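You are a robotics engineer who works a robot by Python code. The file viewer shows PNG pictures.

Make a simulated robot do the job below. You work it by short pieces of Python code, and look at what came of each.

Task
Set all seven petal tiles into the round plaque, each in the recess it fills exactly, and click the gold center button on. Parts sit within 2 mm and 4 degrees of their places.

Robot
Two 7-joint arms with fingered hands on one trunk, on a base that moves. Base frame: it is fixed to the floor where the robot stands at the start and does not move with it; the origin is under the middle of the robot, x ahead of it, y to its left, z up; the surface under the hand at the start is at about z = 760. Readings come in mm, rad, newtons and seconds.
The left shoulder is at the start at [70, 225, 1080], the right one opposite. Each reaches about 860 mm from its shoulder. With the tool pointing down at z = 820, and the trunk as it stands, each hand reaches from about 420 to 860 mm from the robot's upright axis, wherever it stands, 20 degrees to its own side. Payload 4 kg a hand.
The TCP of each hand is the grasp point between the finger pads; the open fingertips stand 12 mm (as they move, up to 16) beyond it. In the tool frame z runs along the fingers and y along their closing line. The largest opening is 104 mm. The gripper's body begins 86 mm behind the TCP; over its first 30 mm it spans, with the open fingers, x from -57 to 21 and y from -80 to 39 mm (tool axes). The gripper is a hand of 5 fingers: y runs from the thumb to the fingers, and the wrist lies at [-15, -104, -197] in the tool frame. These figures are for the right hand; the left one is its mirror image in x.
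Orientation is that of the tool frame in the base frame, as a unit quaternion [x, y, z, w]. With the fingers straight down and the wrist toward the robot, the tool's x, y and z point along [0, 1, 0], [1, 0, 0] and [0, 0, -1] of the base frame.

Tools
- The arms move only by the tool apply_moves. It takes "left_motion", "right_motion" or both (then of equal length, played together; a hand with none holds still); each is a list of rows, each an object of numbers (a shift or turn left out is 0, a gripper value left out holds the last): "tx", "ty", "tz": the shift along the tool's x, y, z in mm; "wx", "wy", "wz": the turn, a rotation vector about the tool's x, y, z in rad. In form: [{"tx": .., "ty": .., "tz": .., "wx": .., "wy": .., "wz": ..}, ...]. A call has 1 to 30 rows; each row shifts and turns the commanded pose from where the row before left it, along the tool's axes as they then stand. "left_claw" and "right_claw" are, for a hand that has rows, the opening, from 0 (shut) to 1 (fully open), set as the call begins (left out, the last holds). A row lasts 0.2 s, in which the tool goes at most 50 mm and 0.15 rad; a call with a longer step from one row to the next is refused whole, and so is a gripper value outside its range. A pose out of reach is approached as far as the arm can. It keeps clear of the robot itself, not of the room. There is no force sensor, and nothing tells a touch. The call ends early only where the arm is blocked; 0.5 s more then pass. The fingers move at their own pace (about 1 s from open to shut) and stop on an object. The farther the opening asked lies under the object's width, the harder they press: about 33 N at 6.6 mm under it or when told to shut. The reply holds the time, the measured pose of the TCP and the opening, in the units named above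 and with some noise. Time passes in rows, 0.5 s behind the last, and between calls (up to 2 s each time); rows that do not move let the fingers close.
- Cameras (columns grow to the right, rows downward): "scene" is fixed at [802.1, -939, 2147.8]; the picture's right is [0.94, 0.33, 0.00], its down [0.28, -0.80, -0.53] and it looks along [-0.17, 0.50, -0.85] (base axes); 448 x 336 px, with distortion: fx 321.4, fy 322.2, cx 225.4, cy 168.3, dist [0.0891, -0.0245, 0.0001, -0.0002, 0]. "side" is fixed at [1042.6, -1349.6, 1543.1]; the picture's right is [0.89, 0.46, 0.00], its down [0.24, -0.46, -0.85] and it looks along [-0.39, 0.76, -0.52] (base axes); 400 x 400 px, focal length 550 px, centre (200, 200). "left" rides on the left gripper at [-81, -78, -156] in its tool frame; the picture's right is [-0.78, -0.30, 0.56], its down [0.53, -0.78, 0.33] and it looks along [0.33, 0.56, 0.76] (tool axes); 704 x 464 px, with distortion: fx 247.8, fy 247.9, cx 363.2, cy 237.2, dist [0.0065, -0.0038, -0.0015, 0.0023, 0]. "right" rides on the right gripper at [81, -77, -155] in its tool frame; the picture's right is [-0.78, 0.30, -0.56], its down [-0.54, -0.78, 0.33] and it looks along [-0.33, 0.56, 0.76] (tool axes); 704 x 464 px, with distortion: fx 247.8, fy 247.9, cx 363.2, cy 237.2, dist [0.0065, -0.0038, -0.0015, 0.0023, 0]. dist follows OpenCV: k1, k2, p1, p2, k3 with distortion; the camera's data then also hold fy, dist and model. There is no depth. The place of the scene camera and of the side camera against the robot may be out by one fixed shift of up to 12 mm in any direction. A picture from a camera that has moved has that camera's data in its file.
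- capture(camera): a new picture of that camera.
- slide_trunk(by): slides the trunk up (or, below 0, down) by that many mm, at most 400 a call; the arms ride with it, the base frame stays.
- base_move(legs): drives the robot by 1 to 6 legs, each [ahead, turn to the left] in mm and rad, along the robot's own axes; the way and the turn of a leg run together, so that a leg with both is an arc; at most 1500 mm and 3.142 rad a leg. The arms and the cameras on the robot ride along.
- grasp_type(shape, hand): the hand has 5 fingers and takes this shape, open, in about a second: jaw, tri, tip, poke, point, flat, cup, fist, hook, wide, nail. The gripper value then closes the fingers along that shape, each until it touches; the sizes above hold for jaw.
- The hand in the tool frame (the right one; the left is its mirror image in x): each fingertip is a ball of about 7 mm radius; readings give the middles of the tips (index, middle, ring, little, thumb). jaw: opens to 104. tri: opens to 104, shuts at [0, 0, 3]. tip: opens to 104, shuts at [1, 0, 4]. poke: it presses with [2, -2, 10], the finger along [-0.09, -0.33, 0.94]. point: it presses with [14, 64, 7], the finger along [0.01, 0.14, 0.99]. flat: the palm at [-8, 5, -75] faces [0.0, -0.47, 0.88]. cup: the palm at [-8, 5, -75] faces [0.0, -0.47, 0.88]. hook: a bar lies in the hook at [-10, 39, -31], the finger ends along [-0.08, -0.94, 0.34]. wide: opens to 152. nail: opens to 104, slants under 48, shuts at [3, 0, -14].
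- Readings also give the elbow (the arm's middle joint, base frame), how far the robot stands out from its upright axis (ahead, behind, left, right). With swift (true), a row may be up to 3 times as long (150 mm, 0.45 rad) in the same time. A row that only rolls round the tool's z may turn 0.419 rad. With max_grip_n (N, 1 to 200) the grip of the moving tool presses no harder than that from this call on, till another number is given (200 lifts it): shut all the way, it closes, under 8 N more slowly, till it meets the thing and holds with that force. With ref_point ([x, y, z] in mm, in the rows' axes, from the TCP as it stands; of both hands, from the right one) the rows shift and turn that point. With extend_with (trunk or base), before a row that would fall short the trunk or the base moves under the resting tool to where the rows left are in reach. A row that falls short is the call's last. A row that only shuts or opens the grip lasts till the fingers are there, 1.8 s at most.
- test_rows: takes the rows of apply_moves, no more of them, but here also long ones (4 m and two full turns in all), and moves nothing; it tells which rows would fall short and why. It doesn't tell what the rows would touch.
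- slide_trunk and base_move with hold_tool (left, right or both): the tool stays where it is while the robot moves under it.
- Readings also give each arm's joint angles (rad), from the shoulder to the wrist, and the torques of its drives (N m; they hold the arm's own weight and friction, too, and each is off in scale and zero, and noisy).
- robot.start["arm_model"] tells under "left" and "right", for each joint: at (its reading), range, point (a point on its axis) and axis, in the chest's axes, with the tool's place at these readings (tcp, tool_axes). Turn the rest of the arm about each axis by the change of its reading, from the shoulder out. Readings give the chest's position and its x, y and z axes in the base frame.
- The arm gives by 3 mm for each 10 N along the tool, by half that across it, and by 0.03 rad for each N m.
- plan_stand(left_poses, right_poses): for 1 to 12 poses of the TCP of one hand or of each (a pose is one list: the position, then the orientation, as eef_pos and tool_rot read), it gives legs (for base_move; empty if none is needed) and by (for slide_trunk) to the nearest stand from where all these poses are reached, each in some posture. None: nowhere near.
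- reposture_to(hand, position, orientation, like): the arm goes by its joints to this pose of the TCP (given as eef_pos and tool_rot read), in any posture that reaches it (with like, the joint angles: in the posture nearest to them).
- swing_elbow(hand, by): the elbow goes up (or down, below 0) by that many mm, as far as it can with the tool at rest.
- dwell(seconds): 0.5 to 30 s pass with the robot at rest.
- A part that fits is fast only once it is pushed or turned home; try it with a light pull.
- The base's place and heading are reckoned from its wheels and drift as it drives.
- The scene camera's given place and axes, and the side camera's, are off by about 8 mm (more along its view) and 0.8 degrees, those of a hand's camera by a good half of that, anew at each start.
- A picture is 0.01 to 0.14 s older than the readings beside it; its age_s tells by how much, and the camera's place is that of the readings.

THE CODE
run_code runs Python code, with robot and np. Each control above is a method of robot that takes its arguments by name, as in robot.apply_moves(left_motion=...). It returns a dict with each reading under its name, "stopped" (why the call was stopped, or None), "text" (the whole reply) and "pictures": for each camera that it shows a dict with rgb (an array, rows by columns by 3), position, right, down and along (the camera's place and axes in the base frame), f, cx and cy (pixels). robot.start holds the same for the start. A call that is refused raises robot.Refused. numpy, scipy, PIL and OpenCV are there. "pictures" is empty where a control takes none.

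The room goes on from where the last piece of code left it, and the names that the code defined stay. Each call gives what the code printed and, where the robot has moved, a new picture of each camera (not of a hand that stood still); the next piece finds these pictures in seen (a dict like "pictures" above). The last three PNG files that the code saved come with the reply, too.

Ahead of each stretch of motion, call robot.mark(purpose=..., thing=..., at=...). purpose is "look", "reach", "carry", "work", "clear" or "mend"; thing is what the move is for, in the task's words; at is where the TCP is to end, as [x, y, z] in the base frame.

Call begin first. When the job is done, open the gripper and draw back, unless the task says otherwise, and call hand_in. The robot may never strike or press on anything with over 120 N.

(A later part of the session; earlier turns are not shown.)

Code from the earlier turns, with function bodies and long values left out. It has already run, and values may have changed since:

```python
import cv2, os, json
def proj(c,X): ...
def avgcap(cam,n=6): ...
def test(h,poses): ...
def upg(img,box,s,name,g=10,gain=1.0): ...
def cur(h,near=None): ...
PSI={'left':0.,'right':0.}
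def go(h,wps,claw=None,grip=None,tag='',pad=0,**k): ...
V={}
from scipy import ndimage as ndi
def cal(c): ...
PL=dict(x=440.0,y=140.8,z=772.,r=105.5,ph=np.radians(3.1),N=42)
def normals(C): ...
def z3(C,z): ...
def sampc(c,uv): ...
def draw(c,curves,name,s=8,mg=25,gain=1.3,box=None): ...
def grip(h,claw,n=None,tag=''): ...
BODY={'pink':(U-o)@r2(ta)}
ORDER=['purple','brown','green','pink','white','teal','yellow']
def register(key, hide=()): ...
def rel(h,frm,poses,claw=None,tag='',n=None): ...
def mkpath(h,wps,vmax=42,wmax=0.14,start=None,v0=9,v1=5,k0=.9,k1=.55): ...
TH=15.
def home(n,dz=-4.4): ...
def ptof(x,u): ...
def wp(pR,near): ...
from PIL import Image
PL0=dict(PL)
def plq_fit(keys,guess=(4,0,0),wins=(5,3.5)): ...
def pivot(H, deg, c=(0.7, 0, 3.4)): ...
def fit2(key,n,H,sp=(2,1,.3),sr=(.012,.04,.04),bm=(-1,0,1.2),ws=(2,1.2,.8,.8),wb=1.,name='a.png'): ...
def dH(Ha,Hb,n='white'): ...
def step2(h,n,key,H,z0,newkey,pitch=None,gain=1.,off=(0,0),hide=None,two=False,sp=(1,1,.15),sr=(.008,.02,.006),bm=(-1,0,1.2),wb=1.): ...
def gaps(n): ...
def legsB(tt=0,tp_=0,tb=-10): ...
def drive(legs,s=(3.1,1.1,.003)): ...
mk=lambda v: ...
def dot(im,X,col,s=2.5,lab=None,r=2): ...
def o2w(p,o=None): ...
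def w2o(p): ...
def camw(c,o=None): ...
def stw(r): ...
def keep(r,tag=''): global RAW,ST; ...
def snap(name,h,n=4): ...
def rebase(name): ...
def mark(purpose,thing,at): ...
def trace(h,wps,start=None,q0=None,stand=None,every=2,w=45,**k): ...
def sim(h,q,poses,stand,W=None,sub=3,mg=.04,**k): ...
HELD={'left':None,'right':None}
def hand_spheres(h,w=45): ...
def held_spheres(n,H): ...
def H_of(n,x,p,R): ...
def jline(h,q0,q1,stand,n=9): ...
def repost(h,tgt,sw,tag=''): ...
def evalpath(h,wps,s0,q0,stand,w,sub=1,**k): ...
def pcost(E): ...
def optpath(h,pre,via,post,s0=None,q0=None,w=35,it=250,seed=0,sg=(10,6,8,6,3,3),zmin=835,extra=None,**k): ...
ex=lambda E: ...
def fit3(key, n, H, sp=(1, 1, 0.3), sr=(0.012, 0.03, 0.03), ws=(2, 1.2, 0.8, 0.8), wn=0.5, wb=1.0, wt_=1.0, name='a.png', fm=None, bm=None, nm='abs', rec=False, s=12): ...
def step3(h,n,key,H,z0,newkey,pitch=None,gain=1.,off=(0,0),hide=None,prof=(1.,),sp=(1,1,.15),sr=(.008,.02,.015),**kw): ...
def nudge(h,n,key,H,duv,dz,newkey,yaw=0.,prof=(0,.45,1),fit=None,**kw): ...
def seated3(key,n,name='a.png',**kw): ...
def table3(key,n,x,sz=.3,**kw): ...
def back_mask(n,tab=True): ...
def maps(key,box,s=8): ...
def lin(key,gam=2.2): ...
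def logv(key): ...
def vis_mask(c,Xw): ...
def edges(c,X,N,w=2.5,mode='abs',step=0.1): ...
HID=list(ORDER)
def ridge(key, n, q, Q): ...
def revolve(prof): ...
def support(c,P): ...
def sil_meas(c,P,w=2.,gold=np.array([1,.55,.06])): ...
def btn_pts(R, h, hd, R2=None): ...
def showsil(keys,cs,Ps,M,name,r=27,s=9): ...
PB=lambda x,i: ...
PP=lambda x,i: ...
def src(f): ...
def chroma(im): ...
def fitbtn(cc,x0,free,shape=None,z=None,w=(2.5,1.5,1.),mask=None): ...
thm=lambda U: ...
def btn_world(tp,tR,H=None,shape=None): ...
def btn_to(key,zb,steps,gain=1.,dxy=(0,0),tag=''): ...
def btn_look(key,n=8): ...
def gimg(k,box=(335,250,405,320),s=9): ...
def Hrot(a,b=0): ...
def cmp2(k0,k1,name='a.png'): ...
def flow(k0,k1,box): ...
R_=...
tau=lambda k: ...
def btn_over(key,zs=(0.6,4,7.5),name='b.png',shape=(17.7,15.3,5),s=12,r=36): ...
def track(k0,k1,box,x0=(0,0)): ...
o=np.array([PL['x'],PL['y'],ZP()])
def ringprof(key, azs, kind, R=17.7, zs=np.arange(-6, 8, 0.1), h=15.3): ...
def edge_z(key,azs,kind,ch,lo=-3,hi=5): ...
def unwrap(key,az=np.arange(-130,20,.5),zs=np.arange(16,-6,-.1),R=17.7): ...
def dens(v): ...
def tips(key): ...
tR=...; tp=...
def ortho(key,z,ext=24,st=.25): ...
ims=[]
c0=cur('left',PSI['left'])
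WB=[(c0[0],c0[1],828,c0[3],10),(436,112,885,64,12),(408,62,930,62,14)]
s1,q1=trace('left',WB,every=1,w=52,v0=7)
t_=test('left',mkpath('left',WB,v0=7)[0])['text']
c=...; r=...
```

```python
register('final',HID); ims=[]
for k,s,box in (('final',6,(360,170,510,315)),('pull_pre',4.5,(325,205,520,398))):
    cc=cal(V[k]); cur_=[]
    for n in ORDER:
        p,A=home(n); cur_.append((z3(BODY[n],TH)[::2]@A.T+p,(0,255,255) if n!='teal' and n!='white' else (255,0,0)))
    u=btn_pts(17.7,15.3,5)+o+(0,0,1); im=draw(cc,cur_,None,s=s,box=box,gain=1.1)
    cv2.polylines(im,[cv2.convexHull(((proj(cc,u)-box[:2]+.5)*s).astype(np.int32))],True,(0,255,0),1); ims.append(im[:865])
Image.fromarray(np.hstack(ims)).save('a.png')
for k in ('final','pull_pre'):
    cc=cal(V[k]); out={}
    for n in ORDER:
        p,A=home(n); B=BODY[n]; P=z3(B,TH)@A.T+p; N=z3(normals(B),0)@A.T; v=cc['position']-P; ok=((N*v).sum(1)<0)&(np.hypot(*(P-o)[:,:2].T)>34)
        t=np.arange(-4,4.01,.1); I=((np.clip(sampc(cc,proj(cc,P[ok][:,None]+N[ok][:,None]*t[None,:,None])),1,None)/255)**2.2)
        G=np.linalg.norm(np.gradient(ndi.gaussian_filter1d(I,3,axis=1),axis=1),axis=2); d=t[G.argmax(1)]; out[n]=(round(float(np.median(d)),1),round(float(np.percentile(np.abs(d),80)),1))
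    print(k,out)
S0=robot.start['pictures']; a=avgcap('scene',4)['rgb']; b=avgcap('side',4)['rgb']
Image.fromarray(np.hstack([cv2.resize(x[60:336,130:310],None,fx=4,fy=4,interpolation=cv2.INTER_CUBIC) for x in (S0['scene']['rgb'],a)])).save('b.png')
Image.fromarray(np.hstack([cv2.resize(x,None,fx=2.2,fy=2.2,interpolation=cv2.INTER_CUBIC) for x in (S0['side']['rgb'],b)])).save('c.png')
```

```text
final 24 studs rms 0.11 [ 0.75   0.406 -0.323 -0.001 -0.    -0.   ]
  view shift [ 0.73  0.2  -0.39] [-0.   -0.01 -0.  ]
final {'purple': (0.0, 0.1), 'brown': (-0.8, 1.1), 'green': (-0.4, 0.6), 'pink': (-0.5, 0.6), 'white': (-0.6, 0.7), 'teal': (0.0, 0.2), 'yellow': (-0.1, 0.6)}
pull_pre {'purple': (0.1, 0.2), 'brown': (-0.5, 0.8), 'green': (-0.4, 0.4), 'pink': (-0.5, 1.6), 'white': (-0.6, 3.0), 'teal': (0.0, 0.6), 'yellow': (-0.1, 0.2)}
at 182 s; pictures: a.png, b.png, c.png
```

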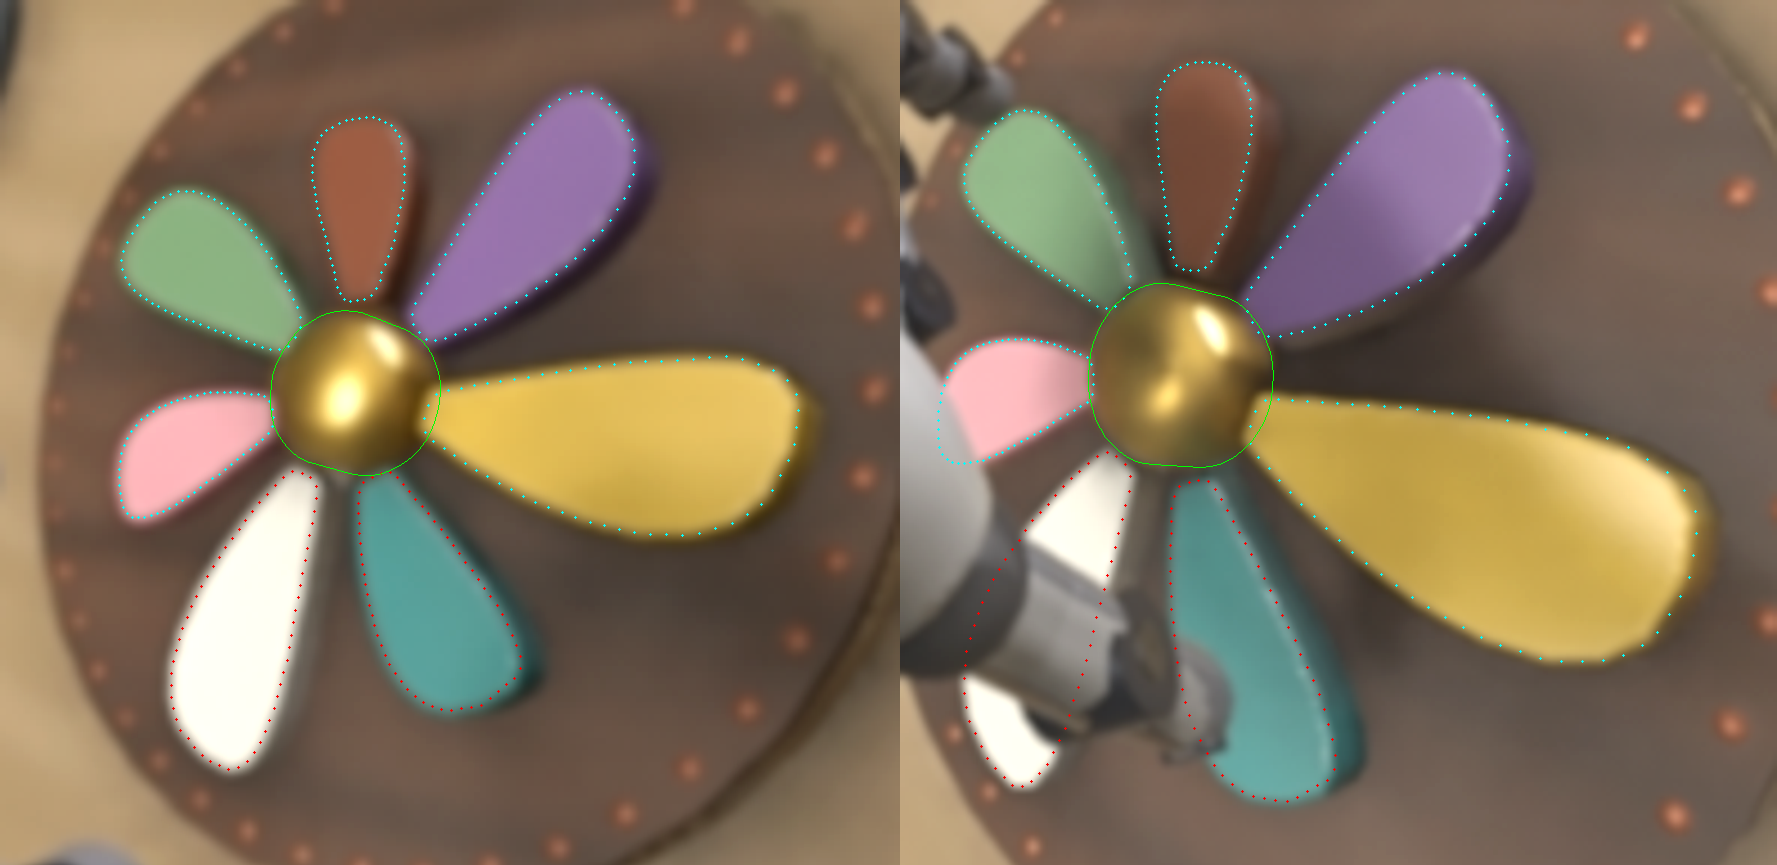

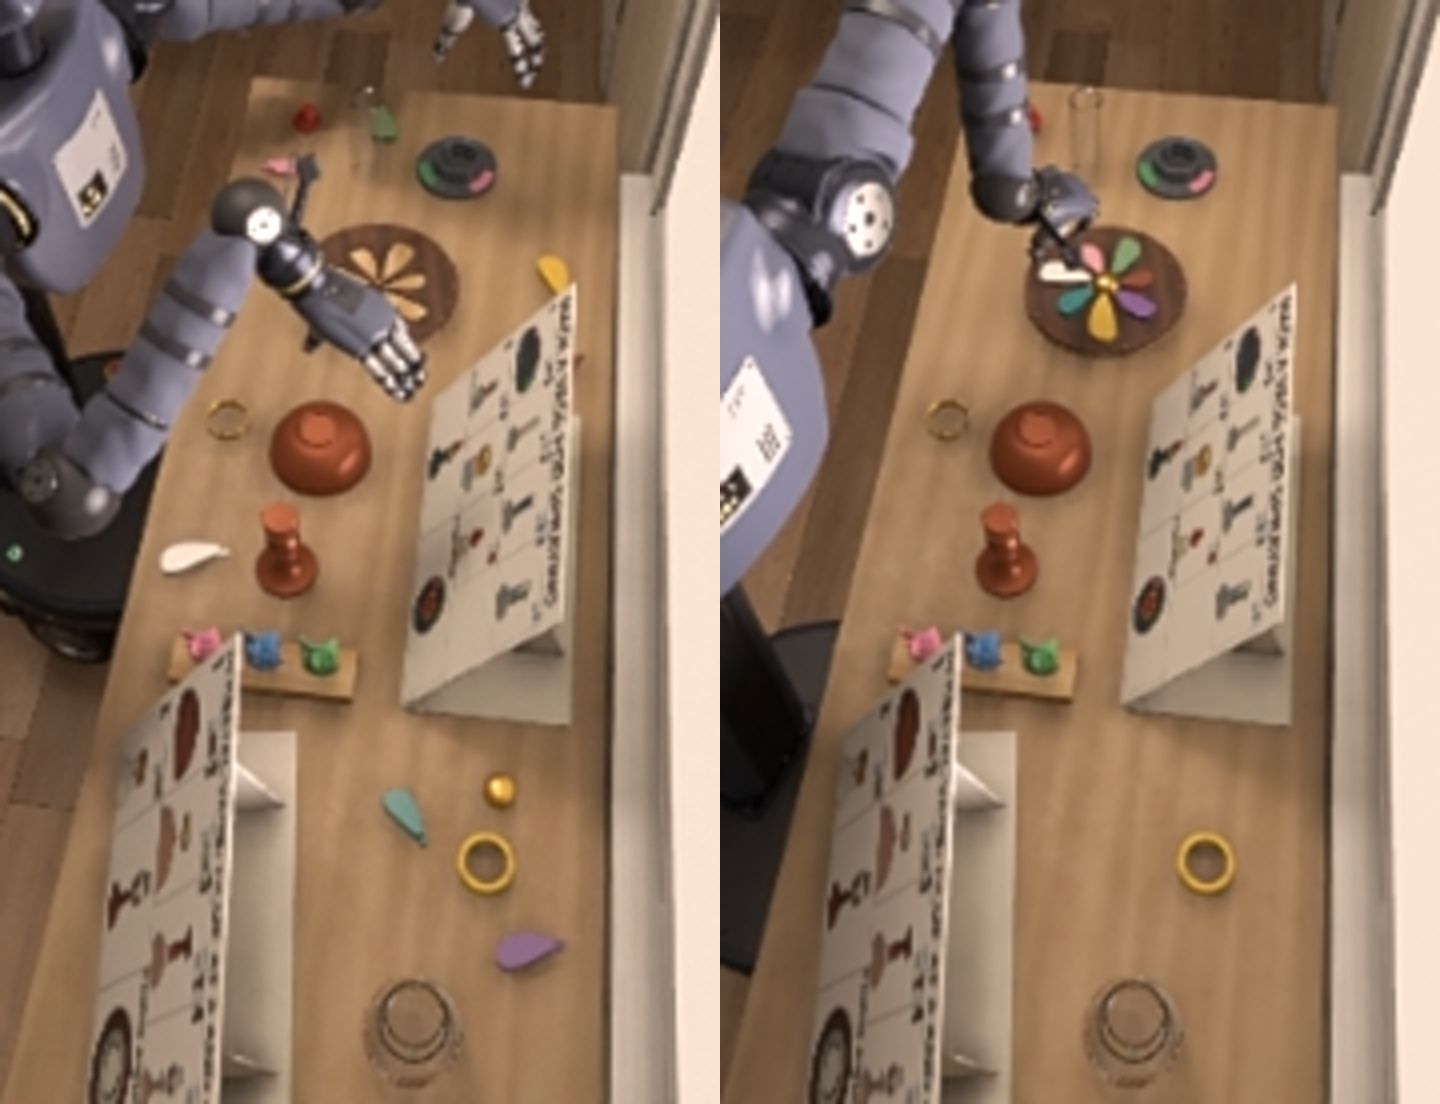

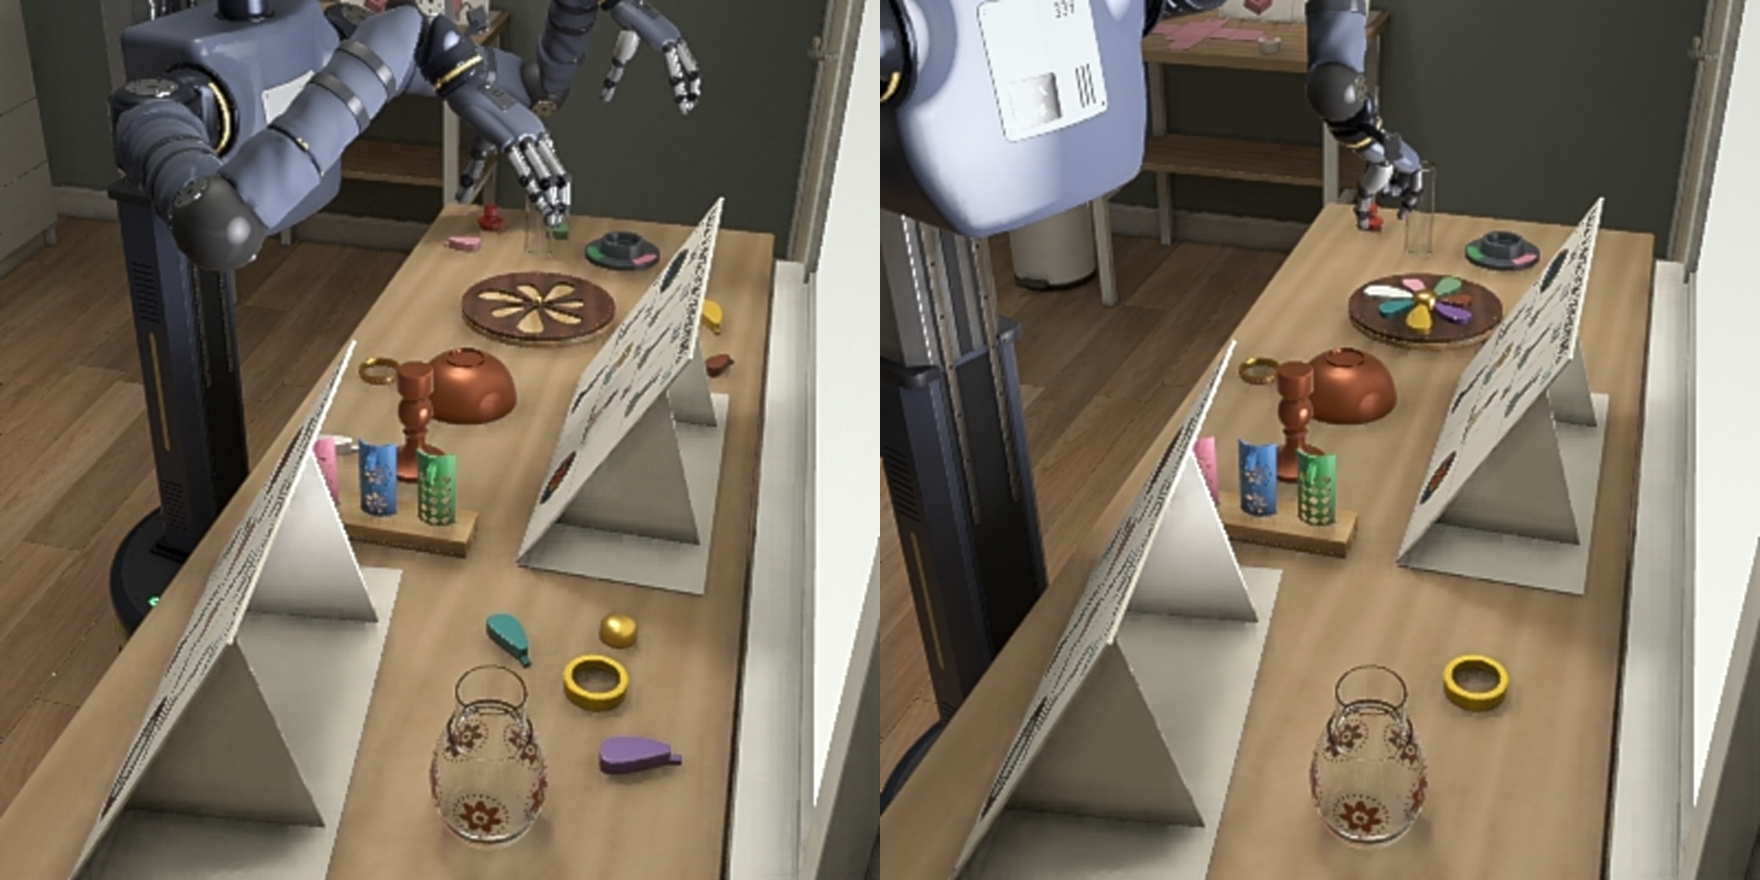

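Request:
hand_in()

```text
Handed in.
```

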